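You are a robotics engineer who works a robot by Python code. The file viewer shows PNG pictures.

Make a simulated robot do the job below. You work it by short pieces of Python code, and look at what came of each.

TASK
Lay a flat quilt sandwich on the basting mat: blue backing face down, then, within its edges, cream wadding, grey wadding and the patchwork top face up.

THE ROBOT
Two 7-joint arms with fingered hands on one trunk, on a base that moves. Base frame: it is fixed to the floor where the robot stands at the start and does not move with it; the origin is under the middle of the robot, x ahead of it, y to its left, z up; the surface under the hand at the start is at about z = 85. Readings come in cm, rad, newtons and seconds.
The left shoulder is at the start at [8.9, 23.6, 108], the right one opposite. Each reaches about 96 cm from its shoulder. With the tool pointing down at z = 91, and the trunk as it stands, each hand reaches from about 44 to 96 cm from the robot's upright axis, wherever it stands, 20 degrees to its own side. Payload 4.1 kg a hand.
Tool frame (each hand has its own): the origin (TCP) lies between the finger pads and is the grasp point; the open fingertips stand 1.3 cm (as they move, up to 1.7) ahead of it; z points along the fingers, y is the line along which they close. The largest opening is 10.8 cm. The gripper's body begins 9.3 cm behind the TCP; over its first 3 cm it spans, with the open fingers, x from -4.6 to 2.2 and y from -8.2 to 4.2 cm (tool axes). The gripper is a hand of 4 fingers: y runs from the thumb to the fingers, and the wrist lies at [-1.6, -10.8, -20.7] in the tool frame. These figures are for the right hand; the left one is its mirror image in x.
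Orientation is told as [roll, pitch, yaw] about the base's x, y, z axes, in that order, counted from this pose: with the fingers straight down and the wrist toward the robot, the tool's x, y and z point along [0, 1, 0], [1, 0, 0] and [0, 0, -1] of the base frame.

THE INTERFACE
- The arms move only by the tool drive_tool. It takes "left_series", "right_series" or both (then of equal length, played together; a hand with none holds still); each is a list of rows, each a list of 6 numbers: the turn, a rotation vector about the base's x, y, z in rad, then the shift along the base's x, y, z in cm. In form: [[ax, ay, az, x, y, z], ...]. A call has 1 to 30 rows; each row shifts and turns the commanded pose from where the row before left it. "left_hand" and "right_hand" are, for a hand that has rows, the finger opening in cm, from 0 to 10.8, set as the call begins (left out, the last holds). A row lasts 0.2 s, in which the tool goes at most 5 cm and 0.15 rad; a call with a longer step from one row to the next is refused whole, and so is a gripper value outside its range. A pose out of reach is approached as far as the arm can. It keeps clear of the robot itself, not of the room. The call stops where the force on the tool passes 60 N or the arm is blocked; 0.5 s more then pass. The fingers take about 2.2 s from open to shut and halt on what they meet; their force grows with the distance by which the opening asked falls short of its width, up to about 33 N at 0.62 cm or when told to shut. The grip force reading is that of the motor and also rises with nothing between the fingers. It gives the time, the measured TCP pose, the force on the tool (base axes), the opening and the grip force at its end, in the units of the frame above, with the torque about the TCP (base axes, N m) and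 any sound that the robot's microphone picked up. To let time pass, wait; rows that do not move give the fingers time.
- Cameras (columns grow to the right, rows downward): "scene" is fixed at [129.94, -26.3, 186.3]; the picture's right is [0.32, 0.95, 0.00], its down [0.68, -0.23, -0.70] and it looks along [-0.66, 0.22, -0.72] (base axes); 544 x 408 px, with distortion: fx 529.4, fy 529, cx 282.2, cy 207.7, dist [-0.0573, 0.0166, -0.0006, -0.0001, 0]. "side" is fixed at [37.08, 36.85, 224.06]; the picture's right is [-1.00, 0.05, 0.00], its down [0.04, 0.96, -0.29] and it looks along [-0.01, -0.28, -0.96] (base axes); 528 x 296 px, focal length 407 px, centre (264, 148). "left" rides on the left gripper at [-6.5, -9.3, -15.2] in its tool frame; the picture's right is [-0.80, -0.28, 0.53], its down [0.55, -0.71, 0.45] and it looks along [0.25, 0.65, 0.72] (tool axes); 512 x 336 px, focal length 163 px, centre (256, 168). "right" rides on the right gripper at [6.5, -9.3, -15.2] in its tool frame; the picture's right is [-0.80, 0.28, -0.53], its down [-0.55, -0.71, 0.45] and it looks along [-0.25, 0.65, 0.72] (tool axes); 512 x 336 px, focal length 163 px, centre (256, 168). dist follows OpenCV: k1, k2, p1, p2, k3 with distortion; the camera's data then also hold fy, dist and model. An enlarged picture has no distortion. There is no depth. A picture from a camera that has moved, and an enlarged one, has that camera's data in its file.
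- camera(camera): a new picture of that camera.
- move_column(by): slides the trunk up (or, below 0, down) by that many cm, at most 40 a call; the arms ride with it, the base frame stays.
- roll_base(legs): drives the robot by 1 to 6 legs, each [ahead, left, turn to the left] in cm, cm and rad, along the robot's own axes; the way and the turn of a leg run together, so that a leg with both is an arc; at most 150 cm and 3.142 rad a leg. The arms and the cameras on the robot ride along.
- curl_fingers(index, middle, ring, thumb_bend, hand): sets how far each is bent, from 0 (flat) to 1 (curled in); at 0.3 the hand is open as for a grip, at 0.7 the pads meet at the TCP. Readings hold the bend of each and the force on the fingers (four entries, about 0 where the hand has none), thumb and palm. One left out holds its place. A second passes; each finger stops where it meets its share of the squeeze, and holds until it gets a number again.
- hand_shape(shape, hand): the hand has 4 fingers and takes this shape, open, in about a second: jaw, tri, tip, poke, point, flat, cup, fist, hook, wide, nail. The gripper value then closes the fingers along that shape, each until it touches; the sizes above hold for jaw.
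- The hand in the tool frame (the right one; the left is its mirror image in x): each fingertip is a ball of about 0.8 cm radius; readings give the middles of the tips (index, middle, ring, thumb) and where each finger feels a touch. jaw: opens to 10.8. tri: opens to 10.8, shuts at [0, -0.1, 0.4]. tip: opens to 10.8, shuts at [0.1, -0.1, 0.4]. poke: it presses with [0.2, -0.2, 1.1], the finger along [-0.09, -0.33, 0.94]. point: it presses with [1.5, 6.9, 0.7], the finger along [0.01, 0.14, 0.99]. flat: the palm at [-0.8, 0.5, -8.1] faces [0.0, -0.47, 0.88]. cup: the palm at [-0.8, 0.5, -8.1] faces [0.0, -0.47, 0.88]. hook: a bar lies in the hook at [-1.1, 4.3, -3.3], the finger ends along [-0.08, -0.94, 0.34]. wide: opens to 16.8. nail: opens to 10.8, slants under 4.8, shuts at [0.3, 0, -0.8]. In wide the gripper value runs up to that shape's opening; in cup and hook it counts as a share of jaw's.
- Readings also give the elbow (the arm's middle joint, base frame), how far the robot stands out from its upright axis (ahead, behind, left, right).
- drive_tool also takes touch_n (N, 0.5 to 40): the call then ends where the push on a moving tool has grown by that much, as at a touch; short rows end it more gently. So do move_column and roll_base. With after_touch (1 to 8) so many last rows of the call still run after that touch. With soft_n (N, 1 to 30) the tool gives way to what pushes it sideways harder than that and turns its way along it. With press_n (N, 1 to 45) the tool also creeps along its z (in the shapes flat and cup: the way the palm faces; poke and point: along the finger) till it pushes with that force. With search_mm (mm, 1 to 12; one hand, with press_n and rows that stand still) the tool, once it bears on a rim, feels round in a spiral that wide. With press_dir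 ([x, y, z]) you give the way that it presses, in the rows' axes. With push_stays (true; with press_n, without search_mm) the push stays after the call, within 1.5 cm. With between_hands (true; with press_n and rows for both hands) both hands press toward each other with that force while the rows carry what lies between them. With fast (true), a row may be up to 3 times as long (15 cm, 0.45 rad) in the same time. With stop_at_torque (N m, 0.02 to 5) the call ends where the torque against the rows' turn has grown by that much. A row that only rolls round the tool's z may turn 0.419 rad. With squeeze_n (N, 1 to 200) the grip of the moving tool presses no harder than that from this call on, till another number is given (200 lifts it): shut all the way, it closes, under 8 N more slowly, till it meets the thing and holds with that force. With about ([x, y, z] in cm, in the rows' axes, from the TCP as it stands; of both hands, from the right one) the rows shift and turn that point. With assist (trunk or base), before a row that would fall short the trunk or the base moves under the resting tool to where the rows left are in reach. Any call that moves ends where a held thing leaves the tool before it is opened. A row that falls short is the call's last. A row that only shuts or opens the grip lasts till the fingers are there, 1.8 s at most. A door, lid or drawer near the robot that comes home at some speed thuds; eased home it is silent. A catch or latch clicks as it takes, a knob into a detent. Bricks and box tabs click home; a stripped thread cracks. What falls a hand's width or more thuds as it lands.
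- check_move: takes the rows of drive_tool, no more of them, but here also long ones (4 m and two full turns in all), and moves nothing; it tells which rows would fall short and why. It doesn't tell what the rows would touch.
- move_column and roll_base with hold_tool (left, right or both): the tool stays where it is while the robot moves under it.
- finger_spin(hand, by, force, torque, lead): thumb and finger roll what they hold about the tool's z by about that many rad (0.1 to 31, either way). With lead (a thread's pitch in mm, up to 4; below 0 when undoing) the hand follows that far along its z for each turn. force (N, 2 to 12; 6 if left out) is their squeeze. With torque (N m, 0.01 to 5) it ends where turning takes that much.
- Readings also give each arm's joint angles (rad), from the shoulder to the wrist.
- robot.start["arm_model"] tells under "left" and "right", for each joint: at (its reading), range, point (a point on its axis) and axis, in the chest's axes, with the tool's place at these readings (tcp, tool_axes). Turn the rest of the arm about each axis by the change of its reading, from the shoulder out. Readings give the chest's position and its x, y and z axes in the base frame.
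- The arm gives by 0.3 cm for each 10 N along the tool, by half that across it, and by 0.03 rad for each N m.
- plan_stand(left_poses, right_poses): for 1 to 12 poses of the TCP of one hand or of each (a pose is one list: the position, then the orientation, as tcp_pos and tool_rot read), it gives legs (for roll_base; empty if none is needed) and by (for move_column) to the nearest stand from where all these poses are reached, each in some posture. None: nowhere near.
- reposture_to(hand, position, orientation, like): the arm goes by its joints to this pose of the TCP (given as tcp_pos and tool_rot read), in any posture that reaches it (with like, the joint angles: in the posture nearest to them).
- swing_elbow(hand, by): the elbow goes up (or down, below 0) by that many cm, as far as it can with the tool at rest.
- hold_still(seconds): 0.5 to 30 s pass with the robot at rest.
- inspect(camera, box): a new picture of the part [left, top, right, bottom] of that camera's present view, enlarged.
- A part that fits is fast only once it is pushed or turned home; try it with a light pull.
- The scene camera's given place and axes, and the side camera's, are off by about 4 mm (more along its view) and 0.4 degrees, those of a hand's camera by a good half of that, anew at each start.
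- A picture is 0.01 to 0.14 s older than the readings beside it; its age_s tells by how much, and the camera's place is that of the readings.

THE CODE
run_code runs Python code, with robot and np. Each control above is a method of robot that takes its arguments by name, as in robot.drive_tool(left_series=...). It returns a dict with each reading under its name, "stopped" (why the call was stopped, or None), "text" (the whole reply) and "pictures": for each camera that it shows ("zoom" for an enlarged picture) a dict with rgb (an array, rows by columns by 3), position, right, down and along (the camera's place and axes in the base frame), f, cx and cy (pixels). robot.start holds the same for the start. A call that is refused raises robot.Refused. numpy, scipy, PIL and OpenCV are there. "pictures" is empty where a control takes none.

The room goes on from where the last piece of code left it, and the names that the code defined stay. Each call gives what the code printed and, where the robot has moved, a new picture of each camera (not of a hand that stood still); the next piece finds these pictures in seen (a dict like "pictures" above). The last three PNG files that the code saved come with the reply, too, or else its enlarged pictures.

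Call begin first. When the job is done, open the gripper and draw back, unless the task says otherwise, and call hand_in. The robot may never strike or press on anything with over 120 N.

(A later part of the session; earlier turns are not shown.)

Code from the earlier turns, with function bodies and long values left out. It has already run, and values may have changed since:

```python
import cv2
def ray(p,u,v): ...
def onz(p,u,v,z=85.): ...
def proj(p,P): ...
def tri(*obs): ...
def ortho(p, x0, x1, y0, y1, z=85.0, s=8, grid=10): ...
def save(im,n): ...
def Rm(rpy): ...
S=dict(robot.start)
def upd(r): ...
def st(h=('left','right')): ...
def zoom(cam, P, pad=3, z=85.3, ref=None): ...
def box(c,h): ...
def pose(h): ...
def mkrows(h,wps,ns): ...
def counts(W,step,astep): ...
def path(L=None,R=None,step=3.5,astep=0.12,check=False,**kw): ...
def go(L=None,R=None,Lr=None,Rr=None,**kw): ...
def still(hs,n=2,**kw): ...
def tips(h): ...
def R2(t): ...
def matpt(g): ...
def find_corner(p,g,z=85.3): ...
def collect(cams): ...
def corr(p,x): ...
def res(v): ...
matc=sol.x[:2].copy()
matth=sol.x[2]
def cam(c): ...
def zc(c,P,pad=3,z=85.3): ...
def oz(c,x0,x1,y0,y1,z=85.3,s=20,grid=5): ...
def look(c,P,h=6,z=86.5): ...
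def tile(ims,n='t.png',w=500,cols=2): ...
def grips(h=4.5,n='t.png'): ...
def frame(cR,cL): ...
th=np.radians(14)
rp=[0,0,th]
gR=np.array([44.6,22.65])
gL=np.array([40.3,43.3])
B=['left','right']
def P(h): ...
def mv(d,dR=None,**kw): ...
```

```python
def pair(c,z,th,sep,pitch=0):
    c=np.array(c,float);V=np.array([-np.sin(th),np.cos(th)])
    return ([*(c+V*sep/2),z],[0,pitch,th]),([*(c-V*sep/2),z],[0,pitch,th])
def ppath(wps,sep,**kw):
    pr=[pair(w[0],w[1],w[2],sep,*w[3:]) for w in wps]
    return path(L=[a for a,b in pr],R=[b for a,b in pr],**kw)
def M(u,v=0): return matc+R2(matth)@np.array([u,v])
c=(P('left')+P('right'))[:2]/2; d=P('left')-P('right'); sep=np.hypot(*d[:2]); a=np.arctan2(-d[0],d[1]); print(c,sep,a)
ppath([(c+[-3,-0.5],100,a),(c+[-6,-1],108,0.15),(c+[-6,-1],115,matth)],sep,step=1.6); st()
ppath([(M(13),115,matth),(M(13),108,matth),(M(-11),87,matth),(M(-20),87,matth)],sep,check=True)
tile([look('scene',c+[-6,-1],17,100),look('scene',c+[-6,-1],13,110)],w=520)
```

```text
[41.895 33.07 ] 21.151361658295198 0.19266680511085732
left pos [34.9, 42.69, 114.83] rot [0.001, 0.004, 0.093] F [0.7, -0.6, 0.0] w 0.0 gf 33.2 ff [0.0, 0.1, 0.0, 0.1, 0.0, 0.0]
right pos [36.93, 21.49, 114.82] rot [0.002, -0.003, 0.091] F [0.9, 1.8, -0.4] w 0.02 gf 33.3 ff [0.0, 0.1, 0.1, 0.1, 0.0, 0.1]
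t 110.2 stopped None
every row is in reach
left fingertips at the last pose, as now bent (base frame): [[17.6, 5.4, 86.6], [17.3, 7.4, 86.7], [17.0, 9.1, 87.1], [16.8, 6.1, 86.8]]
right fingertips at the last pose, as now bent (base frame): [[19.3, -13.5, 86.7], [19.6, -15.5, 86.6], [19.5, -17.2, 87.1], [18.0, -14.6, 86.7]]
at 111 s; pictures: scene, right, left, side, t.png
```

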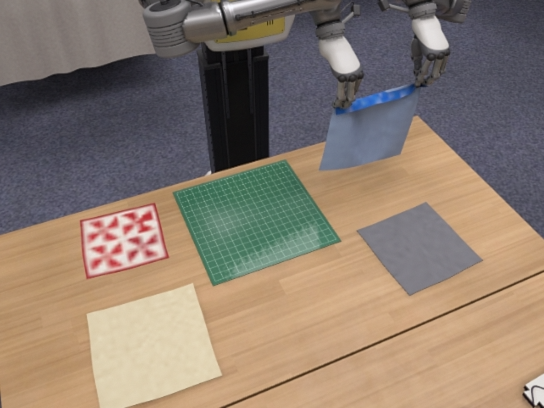

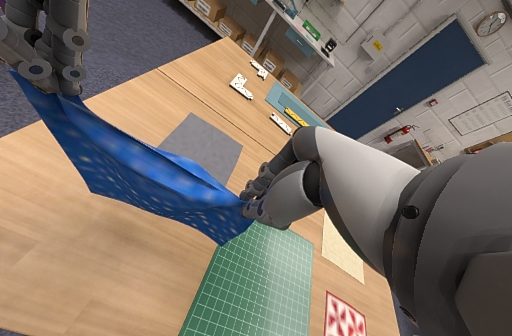

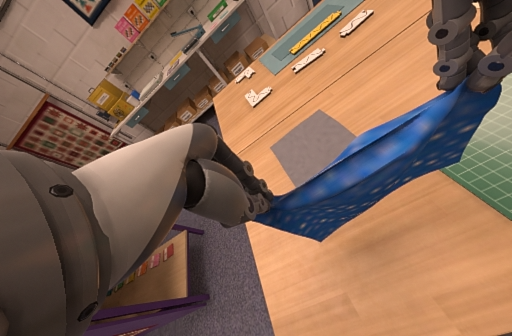

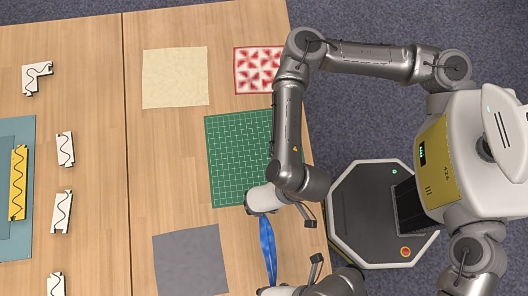

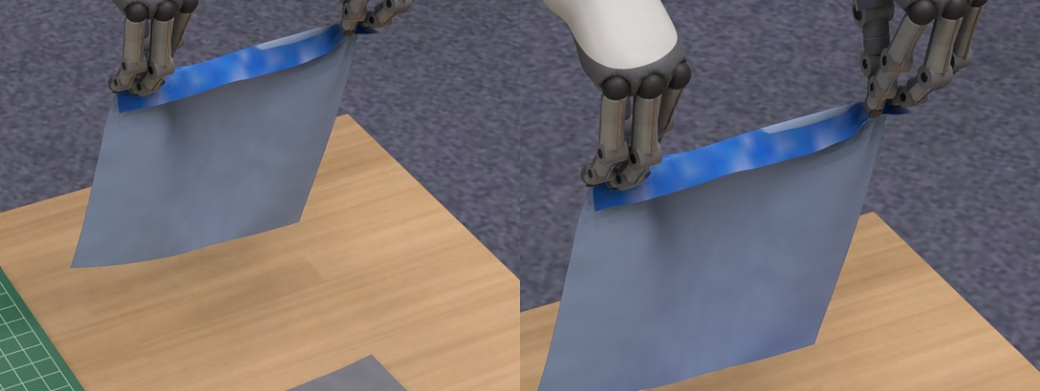

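```python
sc=cam('scene')
def onplane(p,u,v,Q,n):
    o,d=ray(p,u,v); return o+d*((np.array(Q)-o)@n)/(d@n)
n=np.array([np.cos(matth),np.sin(matth),0])
print(onplane(sc,320,170,P('left'),n),onplane(sc,401,154,P('left'),n))
ppath([(M(19),115,matth)],sep,step=2); still(B,3)
ppath([(M(19),111.5,matth),(M(16),107,matth),(M(8),99,matth)],sep,step=1.0); st()
tile([look('scene',M(8),19,92),look('side',M(8),19,92)],w=520)
```

```text
[37.33639184 16.26336211 95.25663654] [35.01690413 41.42198433 92.08767095]
left pos [45.13, 9.15, 98.96] rot [0.001, -0.001, 0.093] F [-0.4, -0.4, -0.1] w 0.0 gf 32.8 ff [0.1, 0.0, 0.1, 0.1, 0.0, 0.0]
right pos [47.0, -12.09, 98.92] rot [0.001, 0.003, 0.09] F [0.0, 1.2, 0.1] w 0.02 gf 32.9 ff [0.1, 0.0, 0.0, 0.0, 0.0, 0.1]
t 125.8 stopped None
at 126 s; pictures: scene, right, left, side, t.png
```

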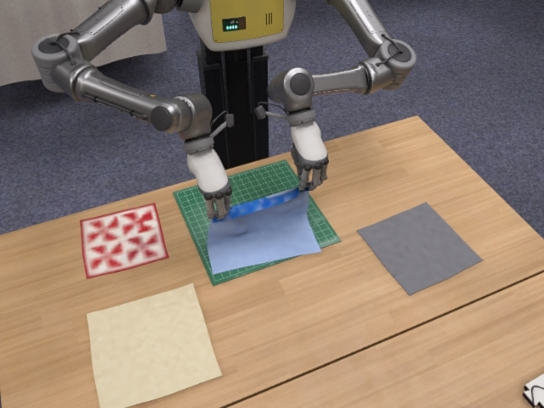

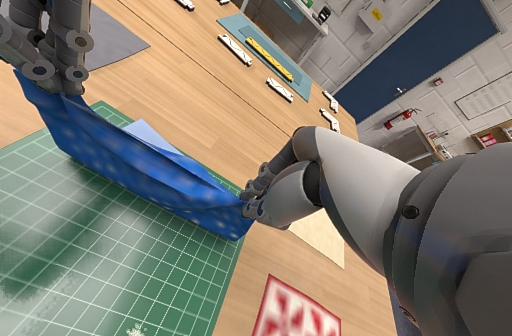

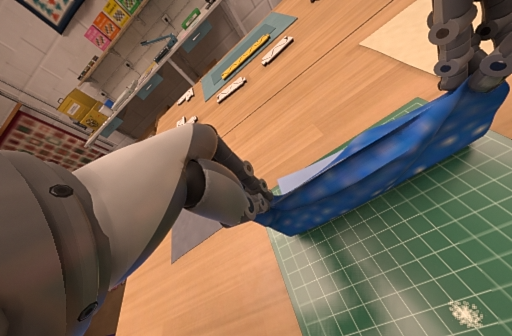

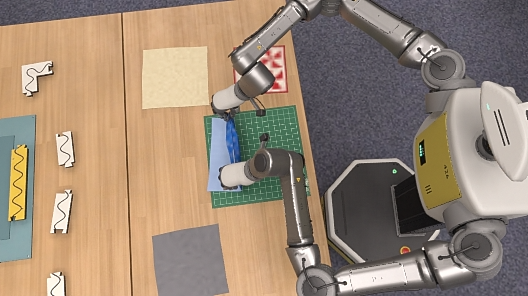

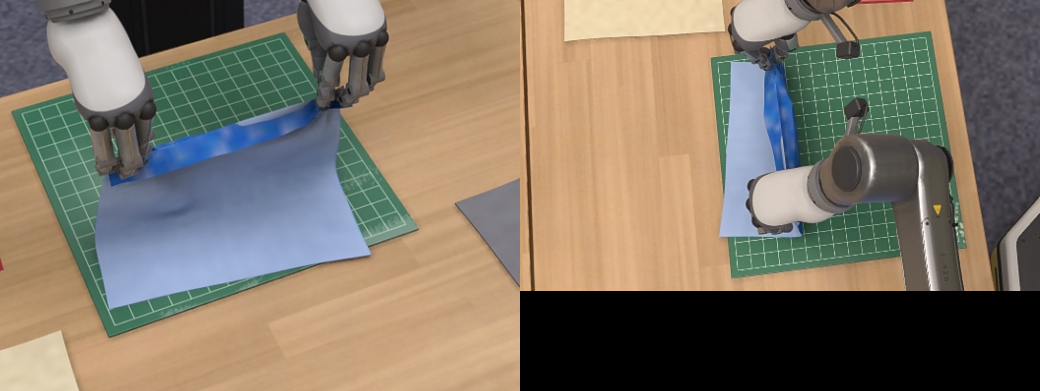

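```python
def mortho(p,h=19,z=85.4,s=24,c=(0,0),grid=None,hv=None):
    hv=hv or h
    us=c[0]+np.arange(h,-h,-1/s); vs=c[1]+np.arange(hv,-hv,-1/s)
    Uu,Vv=np.meshgrid(us,vs,indexing='ij')
    XY=np.stack([Uu.ravel(),Vv.ravel()],-1)@R2(matth).T+matc
    uv=proj(p,np.c_[XY,np.full(len(XY),z)]).reshape(Uu.shape+(2,)).astype(np.float32)
    im=cv2.remap(np.ascontiguousarray(p['rgb']),uv[...,0],uv[...,1],cv2.INTER_CUBIC)
    if grid:
        for x in np.arange(np.ceil((c[0]-h)/grid)*grid,c[0]+h,grid):
            r=int(round((c[0]+h-x)*s)); im[min(r,im.shape[0]-1),::6]=(0,0,0); cv2.putText(im,'%g'%x,(0,r),0,0.4,(255,255,0),1)
        for y in np.arange(np.ceil((c[1]-hv)/grid)*grid,c[1]+hv,grid):
            k=int(round((c[1]+hv-y)*s)); im[::6,min(k,im.shape[1]-1)]=(0,0,0); cv2.putText(im,'%g'%y,(k,10),0,0.4,(255,255,0),1)
    return im
def mview(cn,h=19,z=85.4,s=24,c=(0,0),grid=2,hv=None):
    hv=hv or h
    p=zc(cn,[M(c[0]+a*h,c[1]+b*hv) for a in(-1,1) for b in(-1,1)],z=z); return mortho(p,h,z,s,c,grid,hv)
def toM(p): return R2(matth).T@(np.array(p)[:2]-matc)
ppath([(M(-1,0.5),92,matth),(M(-6,0.5),88.5,matth)],sep,step=1.0); st()
save(mview('scene'),'a.png'); save(mview('side'),'b.png')
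```

```text
left pos [31.07, 8.33, 88.41] rot [0.001, 0.001, 0.093] F [-0.2, -1.0, 0.1] w 0.0 gf 32.4 ff [0.0, 0.0, 0.0, 0.0, 0.0, 0.0]
right pos [32.95, -12.7, 88.44] rot [0.001, 0.003, 0.091] F [0.8, 1.0, -0.4] w 0.02 gf 33.1 ff [0.1, 0.1, 0.0, 0.0, 0.0, 0.0]
t 134.3 stopped None
at 135 s; pictures: scene, right, left, side, a.png, b.png
```

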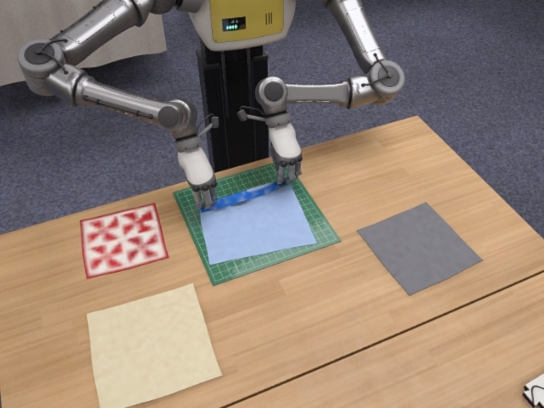

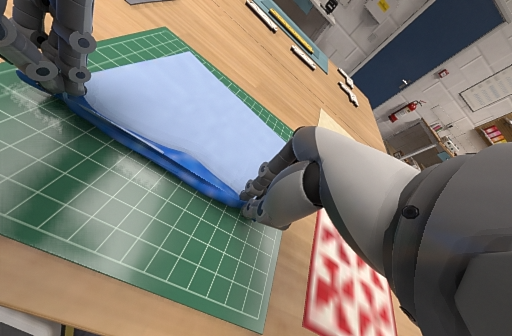

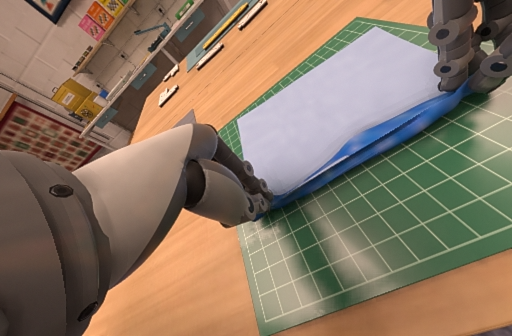

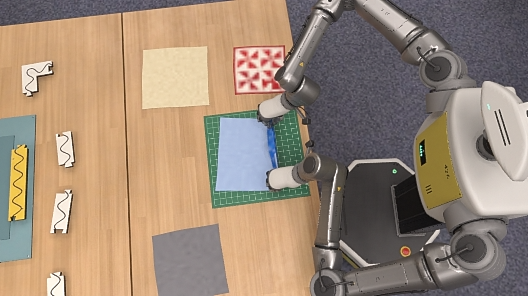

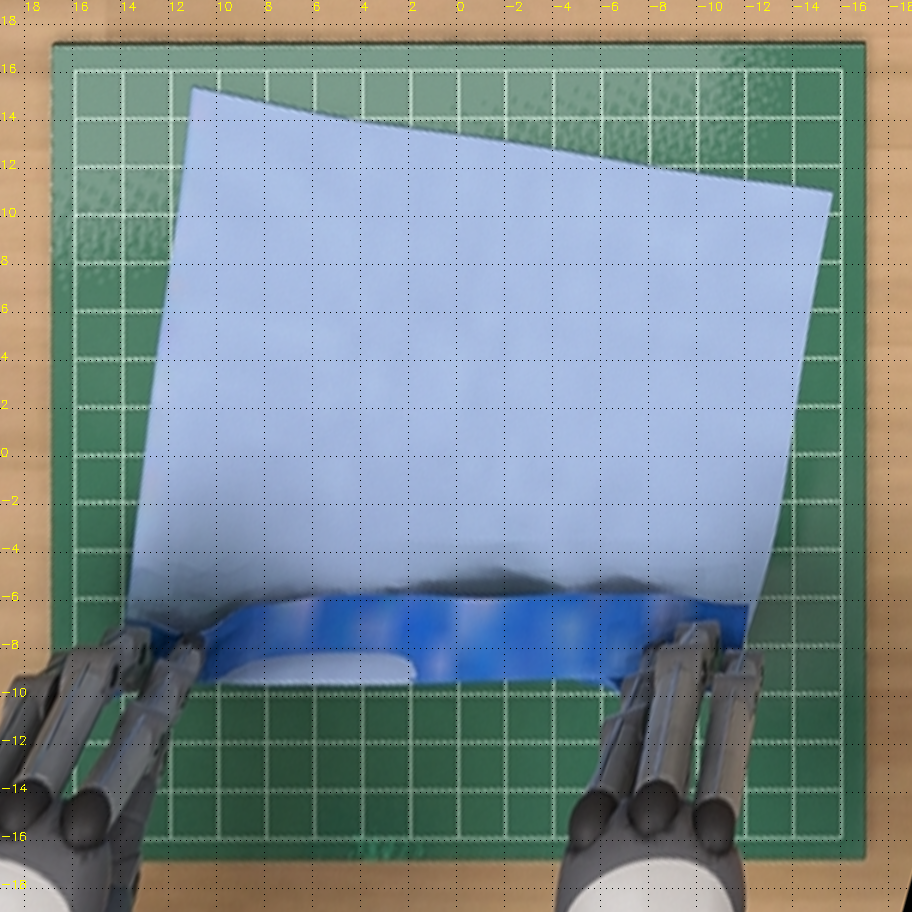

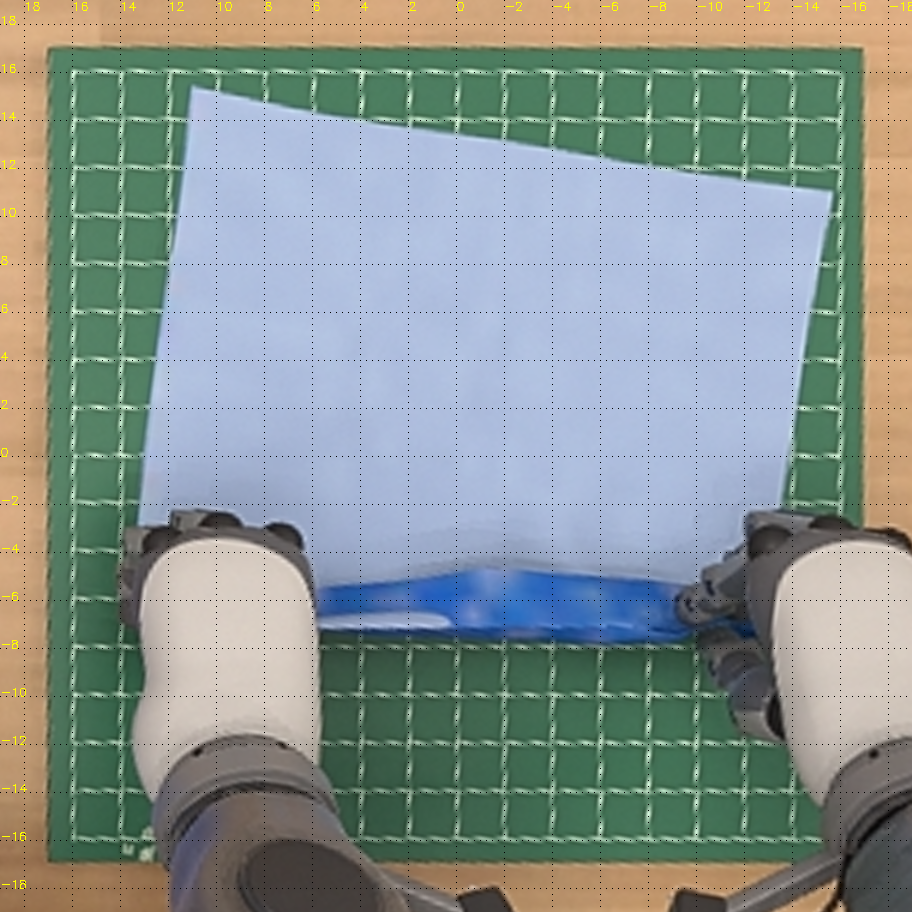

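```python
ppath([(M(-8.3,0.0),88.5,matth+np.radians(11))],sep,step=0.6); st()
save(mview('scene'),'a.png')
still(B,6,left_hand=6,right_hand=6); st()
grips(h=7)
```

```text
left pos [26.99, 7.02, 88.63] rot [-0.008, -0.004, 0.281] F [-0.5, -0.4, -0.4] w 0.0 gf 32.9 ff [0.0, 0.0, 0.1, 0.0, 0.0, 0.0]
right pos [32.92, -13.09, 88.35] rot [-0.003, -0.003, 0.287] F [-0.3, 0.3, -0.2] w 0.02 gf 33.4 ff [0.0, 0.1, 0.0, 0.0, 0.0, 0.1]
t 136.7 stopped None
left pos [26.98, 7.02, 88.64] rot [-0.005, -0.003, 0.281] F [-0.6, 0.5, 0.0] w 5.92 gf 0.0 ff [0.1, 0.0, 0.1, 0.1, 0.0, 0.0]
right pos [32.89, -13.09, 88.36] rot [-0.001, -0.003, 0.287] F [-0.7, 0.2, 0.2] w 5.94 gf 0.1 ff [0.0, 0.1, 0.0, 0.1, 0.0, 0.0]
t 139.8 stopped None
at 140 s; pictures: scene, right, left, side, a.png, t.png
```

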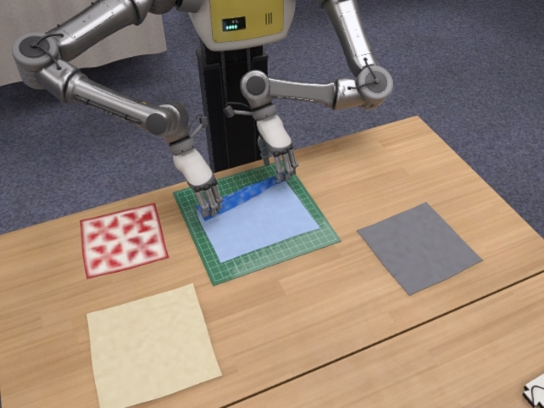

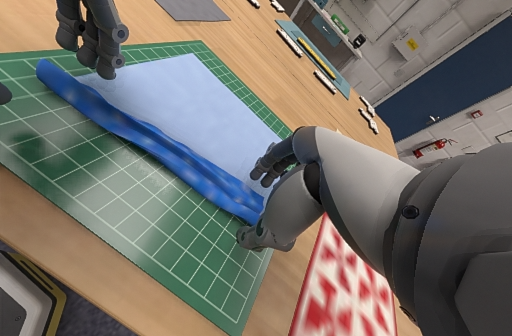

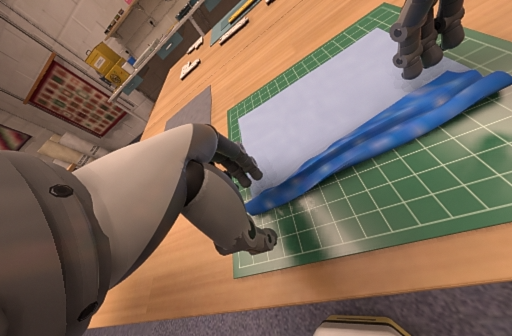

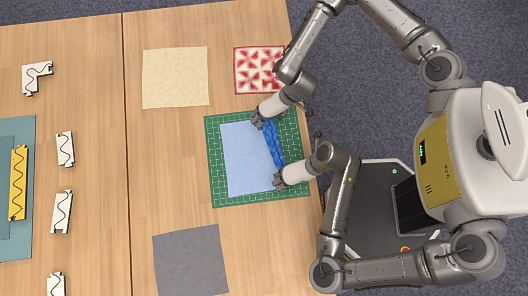

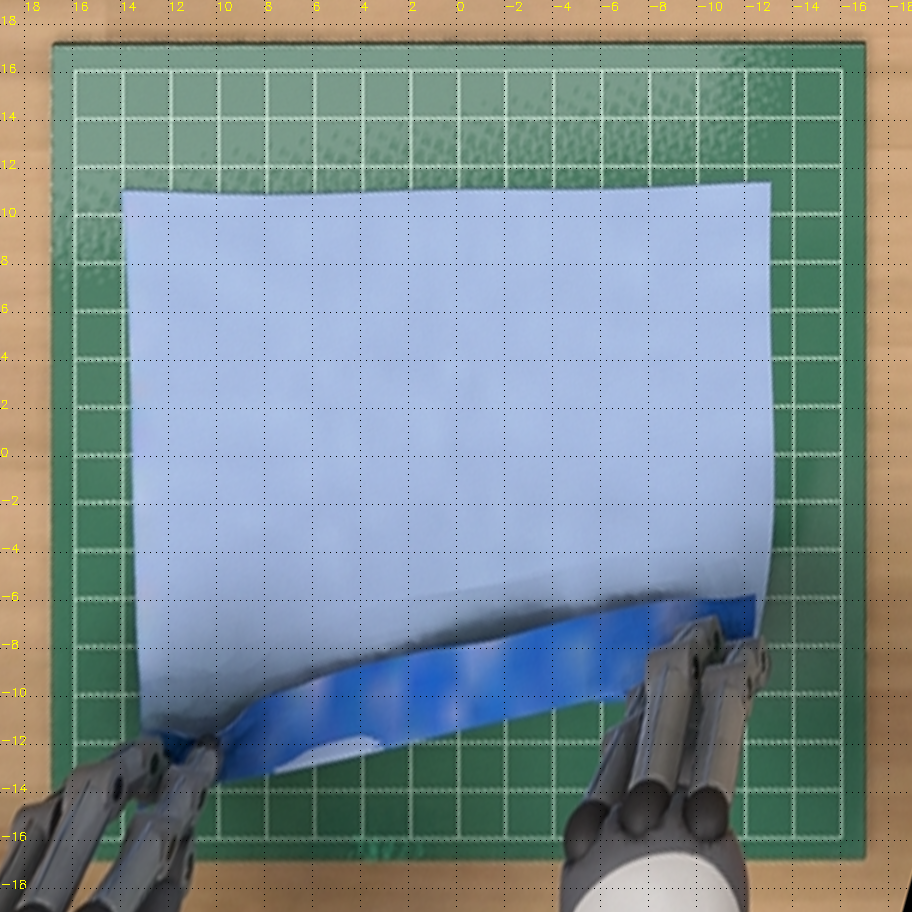

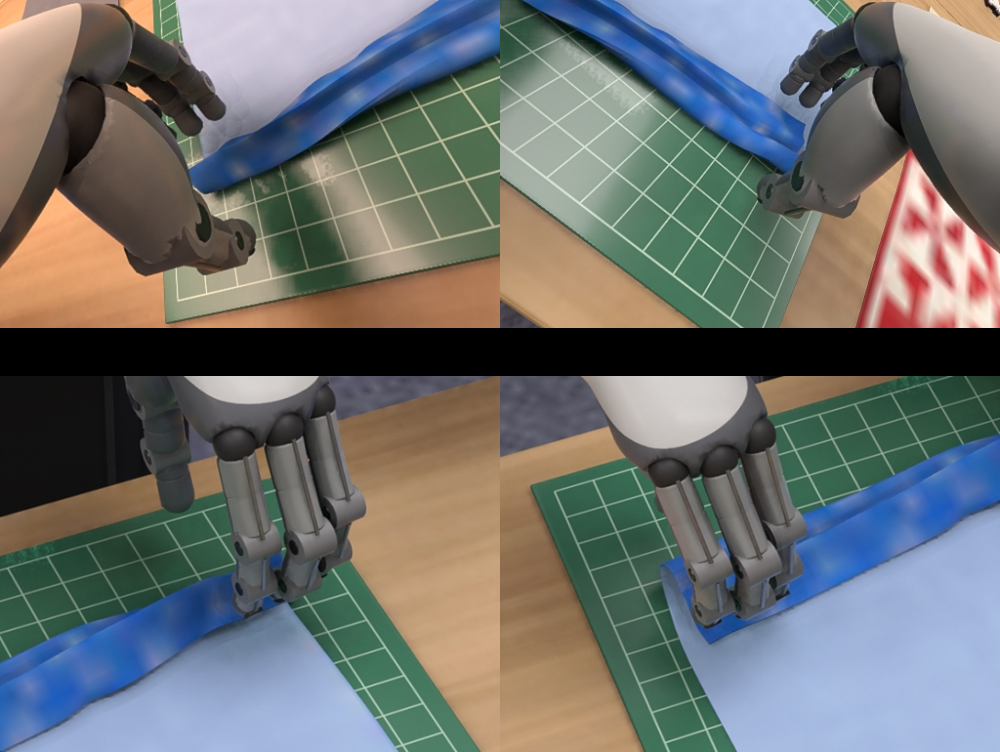

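```python
mv(np.array([0,0,5]),step=2)
gL=M(7.55,10.9); gR=M(7.85,-10.1); rp=[0,0,matth]
go(L=[*gL,92],R=[*gR,92],Lr=rp,Rr=rp,left_hand=4.0,right_hand=4.0)
save(mview('scene'),'a.png')
go(L=[*gL,87.3],R=[*gR,87.3],step=1); go(L=[*gL,87.0],R=[*gR,87.0],step=1); st()
r=still(B,7,press_n=5); st(); print(tips('left'),tips('right'))
r=still(B,10,press_n=5,left_hand=0,right_hand=0); st(); print(S['left_fingertips'],S['right_fingertips'])
mv(np.array([0,0,3]),step=0.6); st()
grips(h=5.5)
```

```text
left pos [44.58, 9.38, 87.02] rot [0.005, -0.003, 0.09] F [-0.9, 0.8, 0.1] w 3.94 gf 0.0 ff [0.0, 0.0, 0.0, 0.1, 0.0, 0.1]
right pos [46.72, -11.67, 87.03] rot [-0.001, 0.001, 0.092] F [0.2, 1.1, -0.8] w 4.03 gf 0.0 ff [0.1, 0.0, 0.0, 0.0, 0.1, 0.1]
t 144.6 stopped None
left pos [44.49, 9.36, 86.56] rot [0.005, -0.007, 0.088] F [-0.1, -1.3, 5.8] w 3.97 gf 0.0 ff [0.0, 0.1, 0.1, 0.0, 2.2, 0.0]
right pos [46.83, -11.65, 86.64] rot [0.0, -0.003, 0.091] F [-0.2, -0.9, 4.4] w 3.94 gf 0.0 ff [0.0, 0.1, 0.0, 0.1, 0.1, 0.0]
t 146.4 stopped None
[[47.4   8.64 86.19]
 [47.05 10.58 86.21]
 [47.   12.41 86.54]
 [41.66  9.28 86.27]] [[ 49.41 -10.5   86.1 ]
 [ 49.7  -12.33  86.27]
 [ 49.79 -14.09  86.65]
 [ 44.04 -12.11  86.32]]
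left pos [44.51, 9.36, 86.57] rot [0.005, -0.005, 0.09] F [-0.7, 0.8, 3.0] w 0.01 gf 32.7 ff [0.1, 0.1, 0.0, 0.0, 0.1, 0.1]
right pos [46.84, -11.75, 86.71] rot [-0.001, -0.002, 0.089] F [0.5, -0.8, 2.5] w 0.0 gf 32.6 ff [0.0, 0.0, 0.0, 0.0, 0.1, 0.0]
t 148.9 stopped None
[[-0.91, 0.15, 0.41], [1.22, 0.13, 0.43], [2.76, -0.05, 0.02], [-0.27, -0.25, 0.18]] [[0.87, 0.14, 0.37], [-1.08, -0.87, -0.16], [-2.72, 0.1, 0.02], [0.24, -0.01, 0.12]]
left pos [44.64, 9.5, 89.41] rot [0.006, -0.004, 0.091] F [0.7, 0.3, 0.4] w 0.01 gf 32.9 ff [0.0, 0.1, 0.0, 0.1, 0.0, 0.0]
right pos [46.81, -11.63, 89.41] rot [-0.001, 0.0, 0.089] F [0.4, 0.1, -0.1] w 0.0 gf 32.5 ff [0.1, 0.0, 0.1, 0.0, 0.0, 0.0]
t 150.7 stopped None
at 152 s; pictures: scene, right, left, side, a.png, t.png
```

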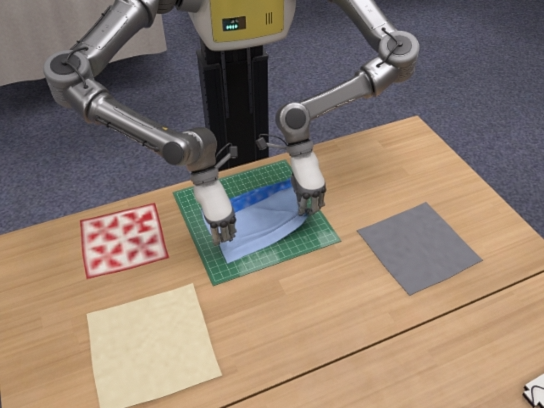

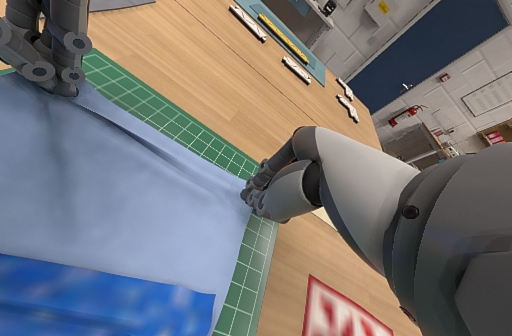

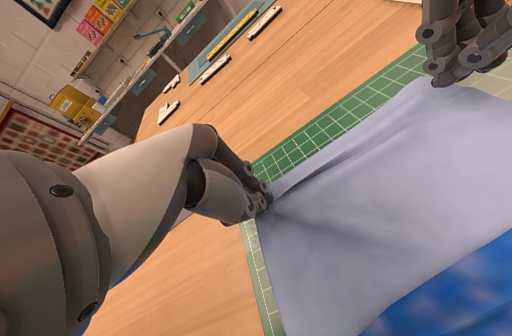

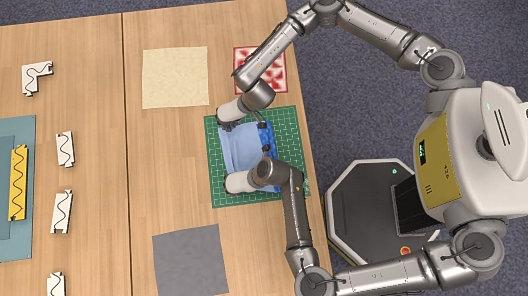

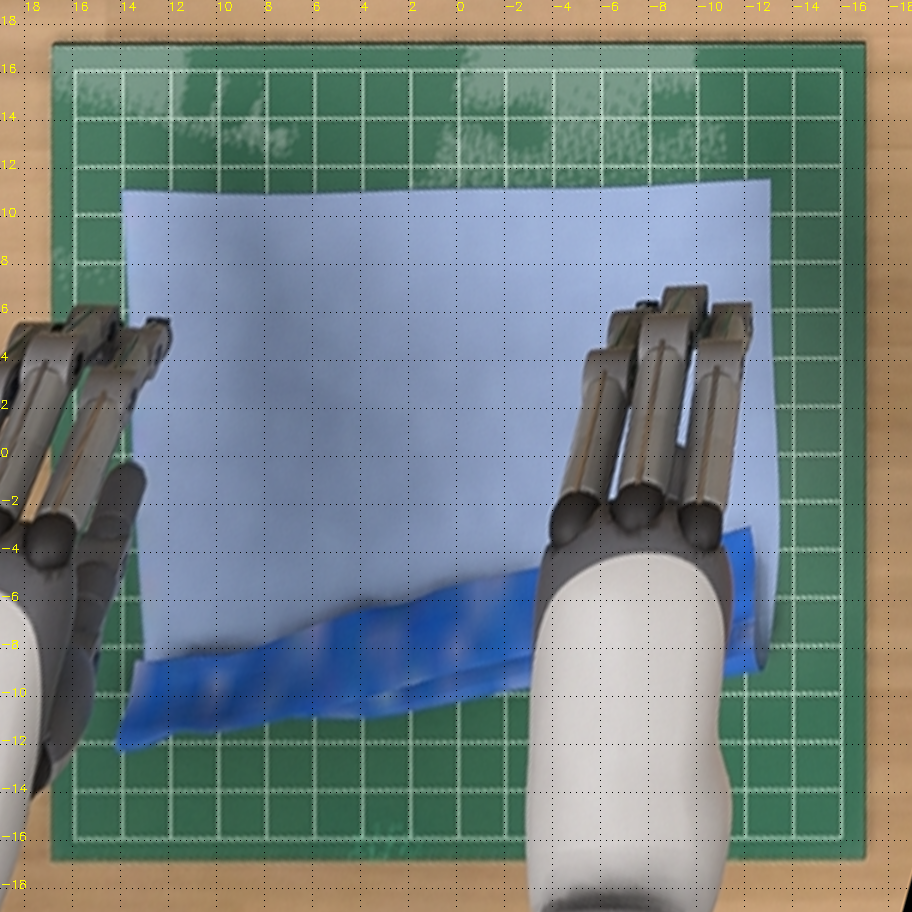

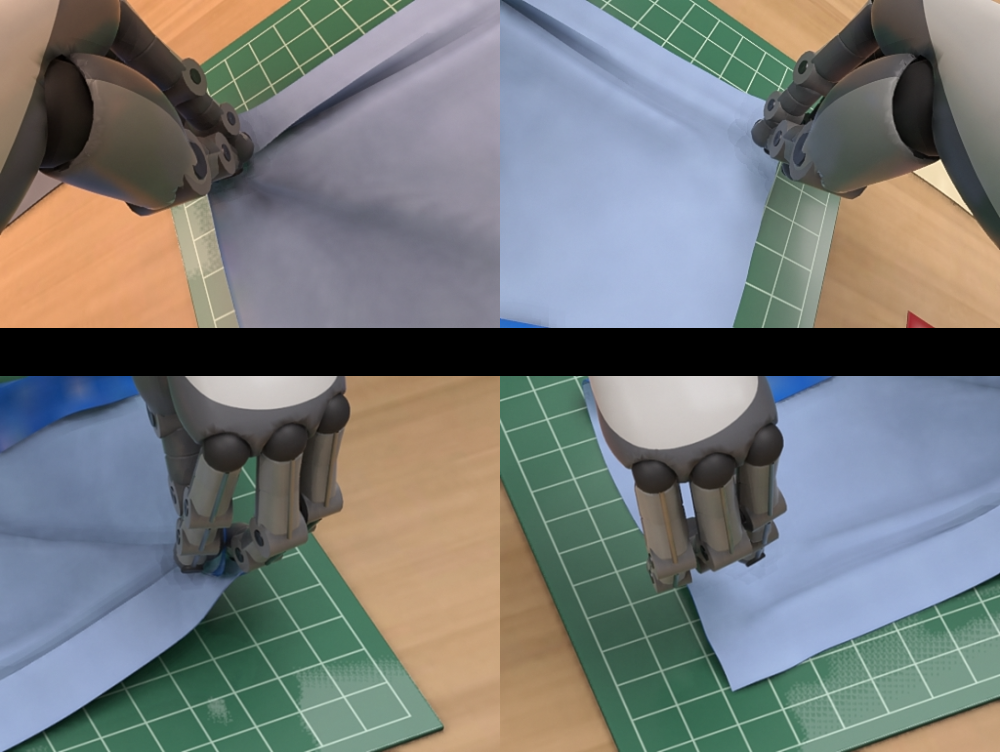

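```python
go(L=P('left')+[0,0,-2.3],R=P('right')+[0,0,4],right_hand=4.4,step=1); st()
save(mview('scene'),'a.png'); save(mview('right',h=9,c=(8,-7),s=40),'b.png')
```

```text
left pos [44.45, 9.34, 87.13] rot [0.006, -0.002, 0.091] F [-0.3, -0.3, -0.4] w 0.01 gf 32.8 ff [0.0, 0.1, 0.0, 0.0, 0.2, 0.0]
right pos [46.96, -11.72, 93.39] rot [-0.001, 0.0, 0.089] F [-0.2, 0.3, 0.3] w 4.21 gf 0.0 ff [0.1, 0.1, 0.1, 0.1, 0.0, 0.1]
t 154.7 stopped None
at 155 s; pictures: scene, right, left, side, a.png, b.png
```

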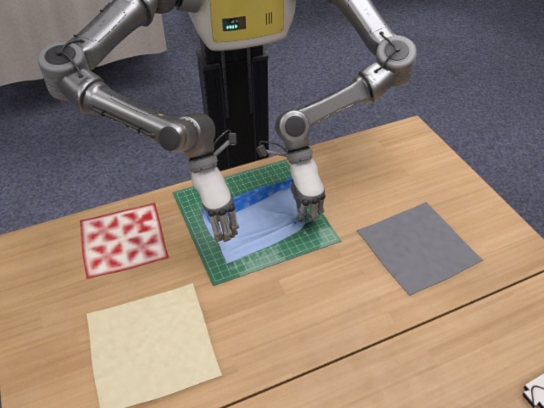

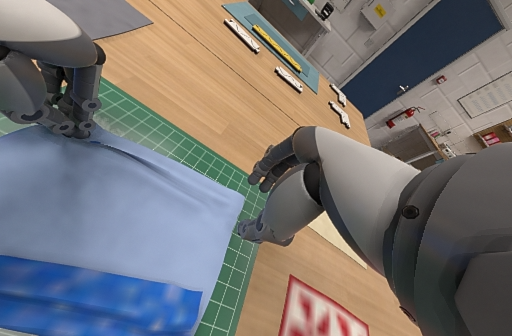

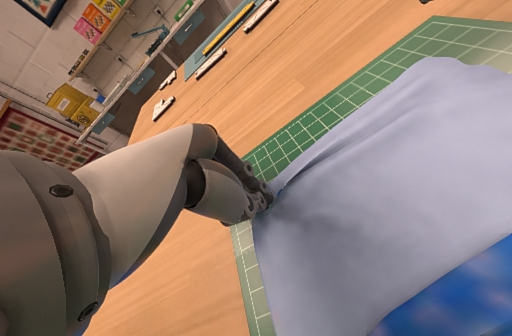

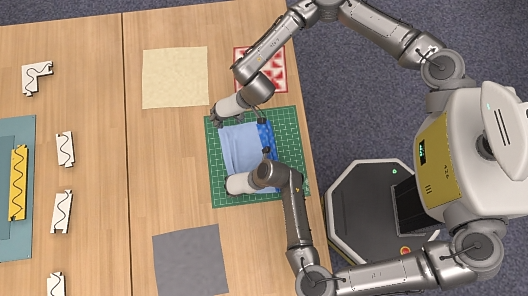

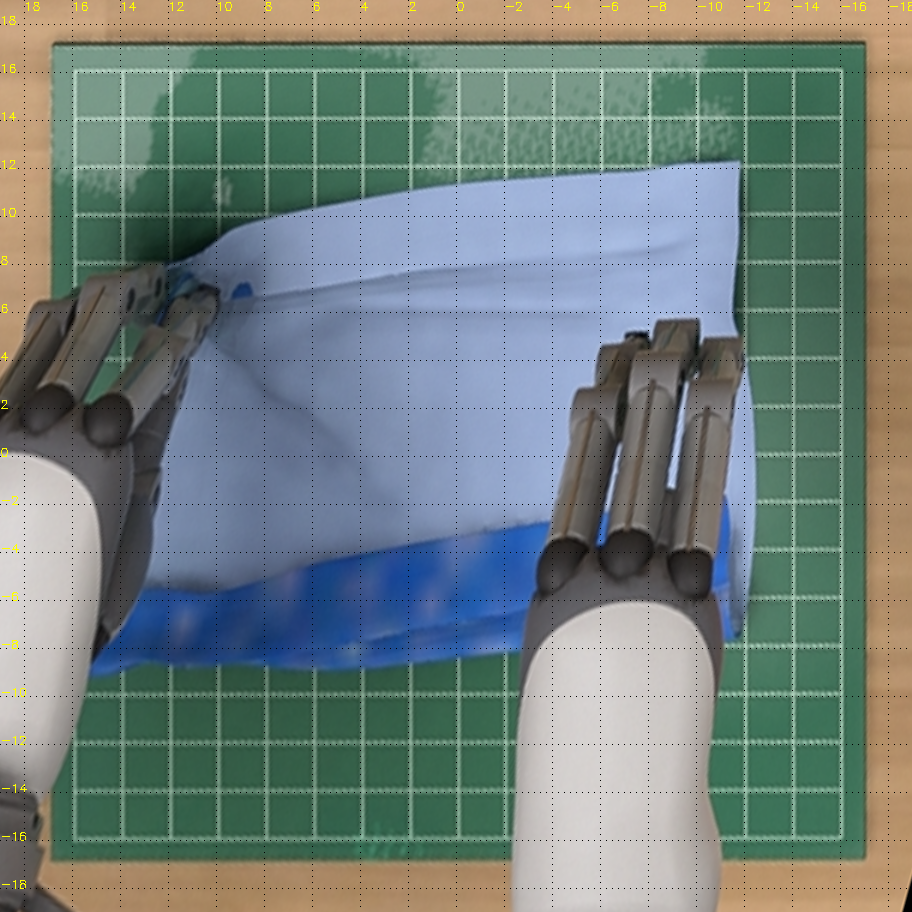

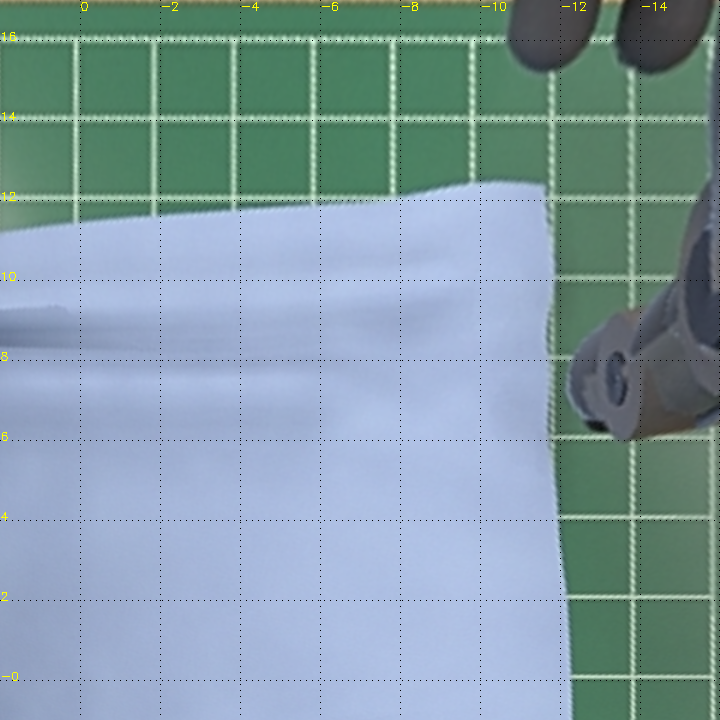

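```python
gR=M(8.65,-8.7); rp=[0,-0.01,matth+0.04]
go(R=[*gR,89],Rr=rp,step=1.5); go(R=[*gR,87.0],step=1)
r=still(['right'],8,press_n=7); st('right'); print(tips('right'))
r=still(['right'],10,press_n=7,right_hand=0); st('right'); print(S['right_fingertips'])
go(R=[*P('right')[:2],89.5],L=[*P('left')[:2],89.5],step=0.6); st(); print(S['left_fingertips'],S['right_fingertips'])
grips(h=5.5)
```

```text
right pos [47.42, -10.15, 86.62] rot [0.0, -0.009, 0.136] F [0.4, -0.6, 8.3] w 4.31 gf 0.0 ff [0.0, 0.0, 0.0, 0.1, 0.2, 0.1]
t 159.2 stopped None
[[ 50.15  -8.84  86.24]
 [ 50.5  -10.76  86.27]
 [ 50.71 -12.43  86.61]
 [ 44.39 -10.76  86.33]]
right pos [47.69, -9.99, 86.68] rot [-0.001, -0.014, 0.135] F [-1.9, 0.3, 8.3] w 0.0 gf 32.6 ff [0.0, 0.0, 0.2, 0.1, 0.0, 0.0]
t 161.8 stopped None
[[0.94, 0.09, 0.37], [-0.9, 0.45, 0.6], [-2.71, 0.05, 0.04], [-0.04, -1.23, 0.34]]
left pos [44.68, 9.41, 89.56] rot [0.006, -0.004, 0.091] F [-0.2, -0.1, -0.6] w 0.01 gf 33.0 ff [0.0, 0.0, 0.0, 0.0, 0.1, 0.0]
right pos [47.59, -10.0, 89.19] rot [-0.001, -0.013, 0.134] F [1.0, -0.1, -0.3] w 0.0 gf 33.5 ff [0.0, 0.0, 0.0, 0.0, 0.1, 0.1]
t 163.3 stopped None
[[-0.96, -0.02, 0.4], [1.12, 0.18, 0.41], [2.76, -0.05, 0.02], [-0.27, -0.25, 0.18]] [[0.95, 0.26, 0.32], [-0.88, 0.2, 0.51], [-2.71, 0.05, 0.04], [0.18, -1.01, 0.34]]
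at 163 s; pictures: scene, right, left, side, t.png
```

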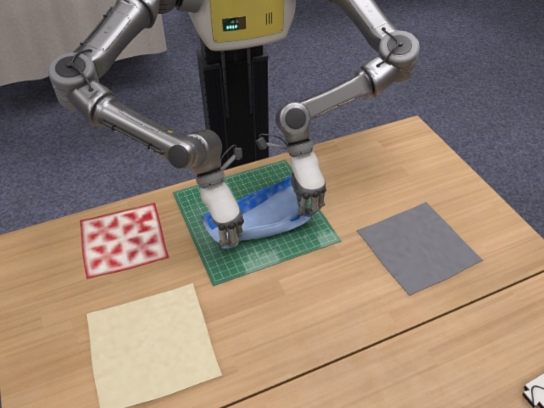

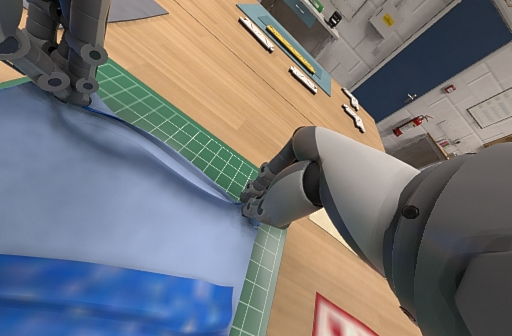

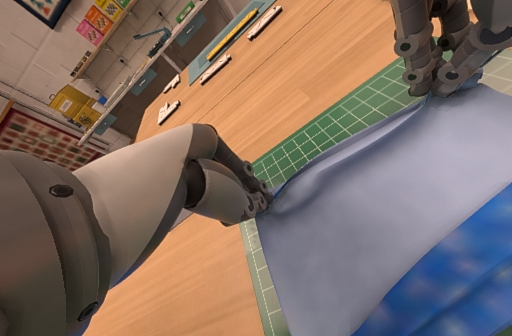

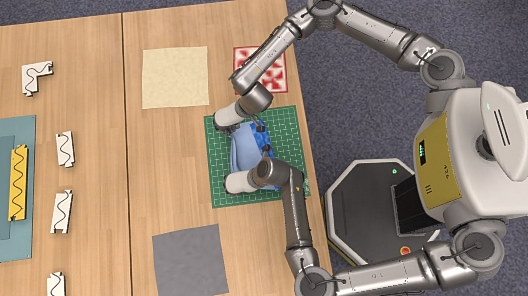

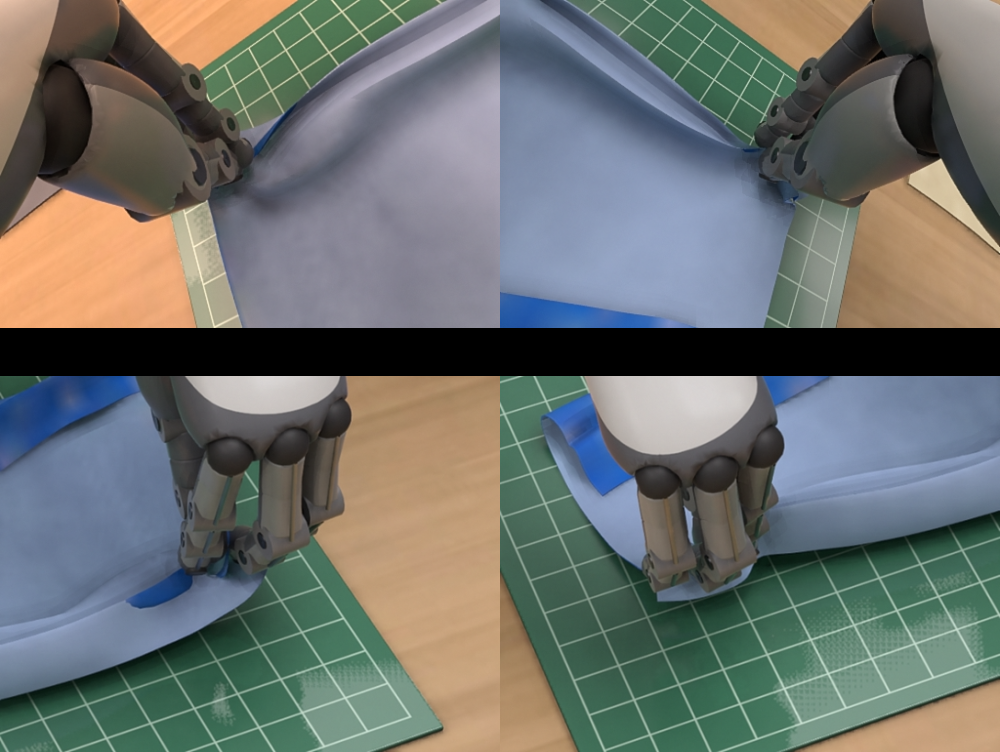

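```python
sep=20.2
ppath([(M(5,0.8),98,matth),(M(-2,0.5),107,matth),(M(-6,0),114,matth)],sep,step=1.4); still(B,5); st()
tile([look('scene',M(-6),15,99),look('side',M(-6),17,99)],w=520)
```

```text
left pos [31.12, 7.18, 113.81] rot [-0.001, 0.003, 0.091] F [-0.6, 0.0, -0.1] w 0.01 gf 33.2 ff [0.0, 0.0, 0.1, 0.0, 0.0, 0.0]
right pos [33.01, -12.92, 114.01] rot [0.006, 0.001, 0.092] F [0.4, 0.6, -0.8] w 0.0 gf 33.3 ff [0.0, 0.0, 0.1, 0.1, 0.0, 0.0]
t 171.5 stopped None
at 171 s; pictures: scene, right, left, side, t.png
```

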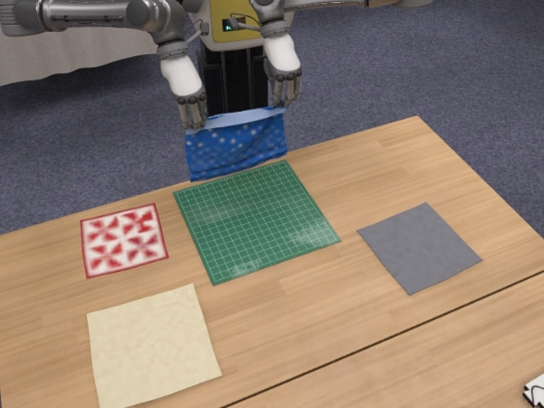

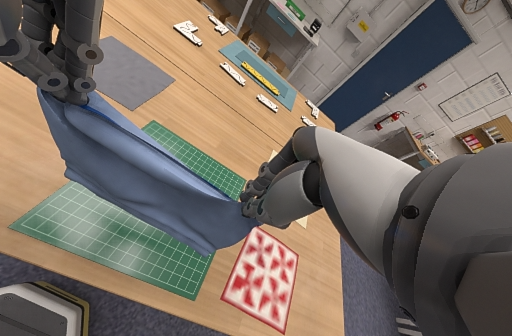

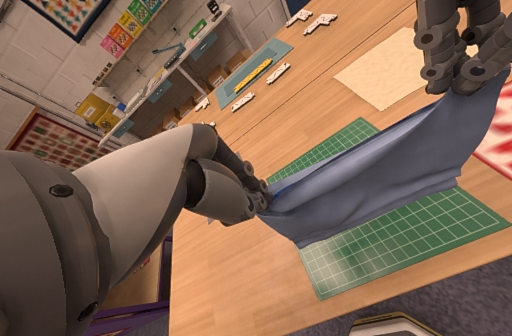

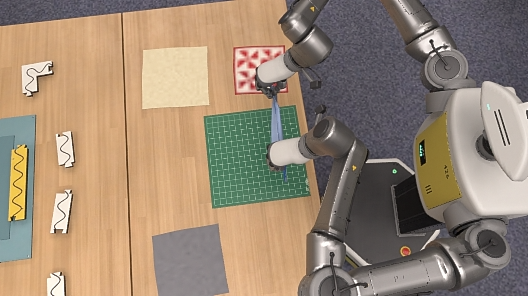

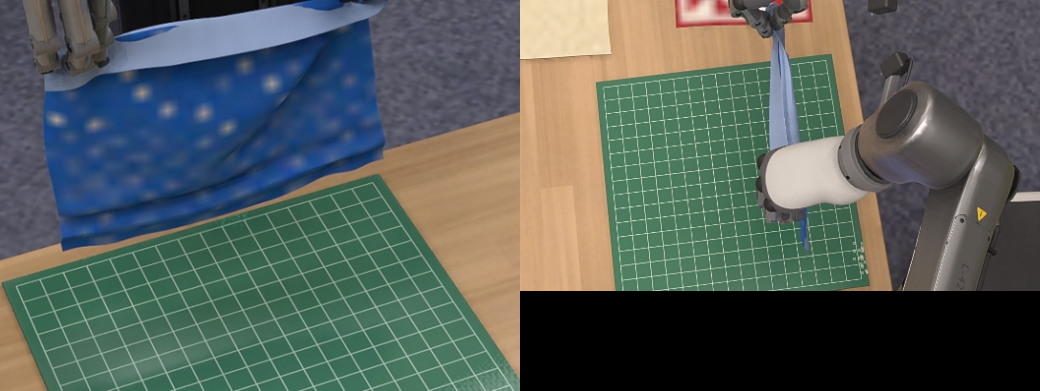

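```python
sc=cam('scene')
for uv in [(191,181),(286,158)]:
    q=onplane(sc,*uv,P('left'),n); print(q,toM(q))
def vview(cn,u,v0,v1,z0,z1,s=28):
    p=zc(cn,[(*M(u,v),z) for v in (v0,v1) for z in (z0,z1)])
    zs=np.arange(z1,z0,-1/s); vs=np.arange(v0,v1,1/s); Zz,Vv=np.meshgrid(zs,vs,indexing='ij')
    XY=np.stack([np.full(Vv.size,u),Vv.ravel()],-1)@R2(matth).T+matc
    uv=proj(p,np.c_[XY,Zz.ravel()]).reshape(Zz.shape+(2,)).astype(np.float32)
    im=cv2.remap(np.ascontiguousarray(p['rgb']),uv[...,0],uv[...,1],cv2.INTER_CUBIC)
    for z in range(int(z0)+1,int(z1),2):
        r=int((z1-z)*s); im[r,::6]=0; cv2.putText(im,str(z),(0,r),0,0.4,(255,255,0),1)
    for v in range(int(v0)+1,int(v1),2):
        k=int((v-v0)*s); im[::6,k]=0; cv2.putText(im,str(v),(k,10),0,0.4,(255,255,0),1)
    return im
save(vview('scene',-6,-17,17,86,116),'a.png')
tile([look('left',M(-6,-11),6,95),look('right',M(-6,11),6,95),look('scene',M(-6,-11),5,95),look('scene',M(-6,11),5,95)])
```

```text
[ 33.28021132 -16.25101029  97.40467521] [ -6.09242424 -13.53209199]
[30.93097267  9.23030933 95.97271133] [-6.09242424 12.05729198]
at 171 s; pictures: a.png, t.png
```

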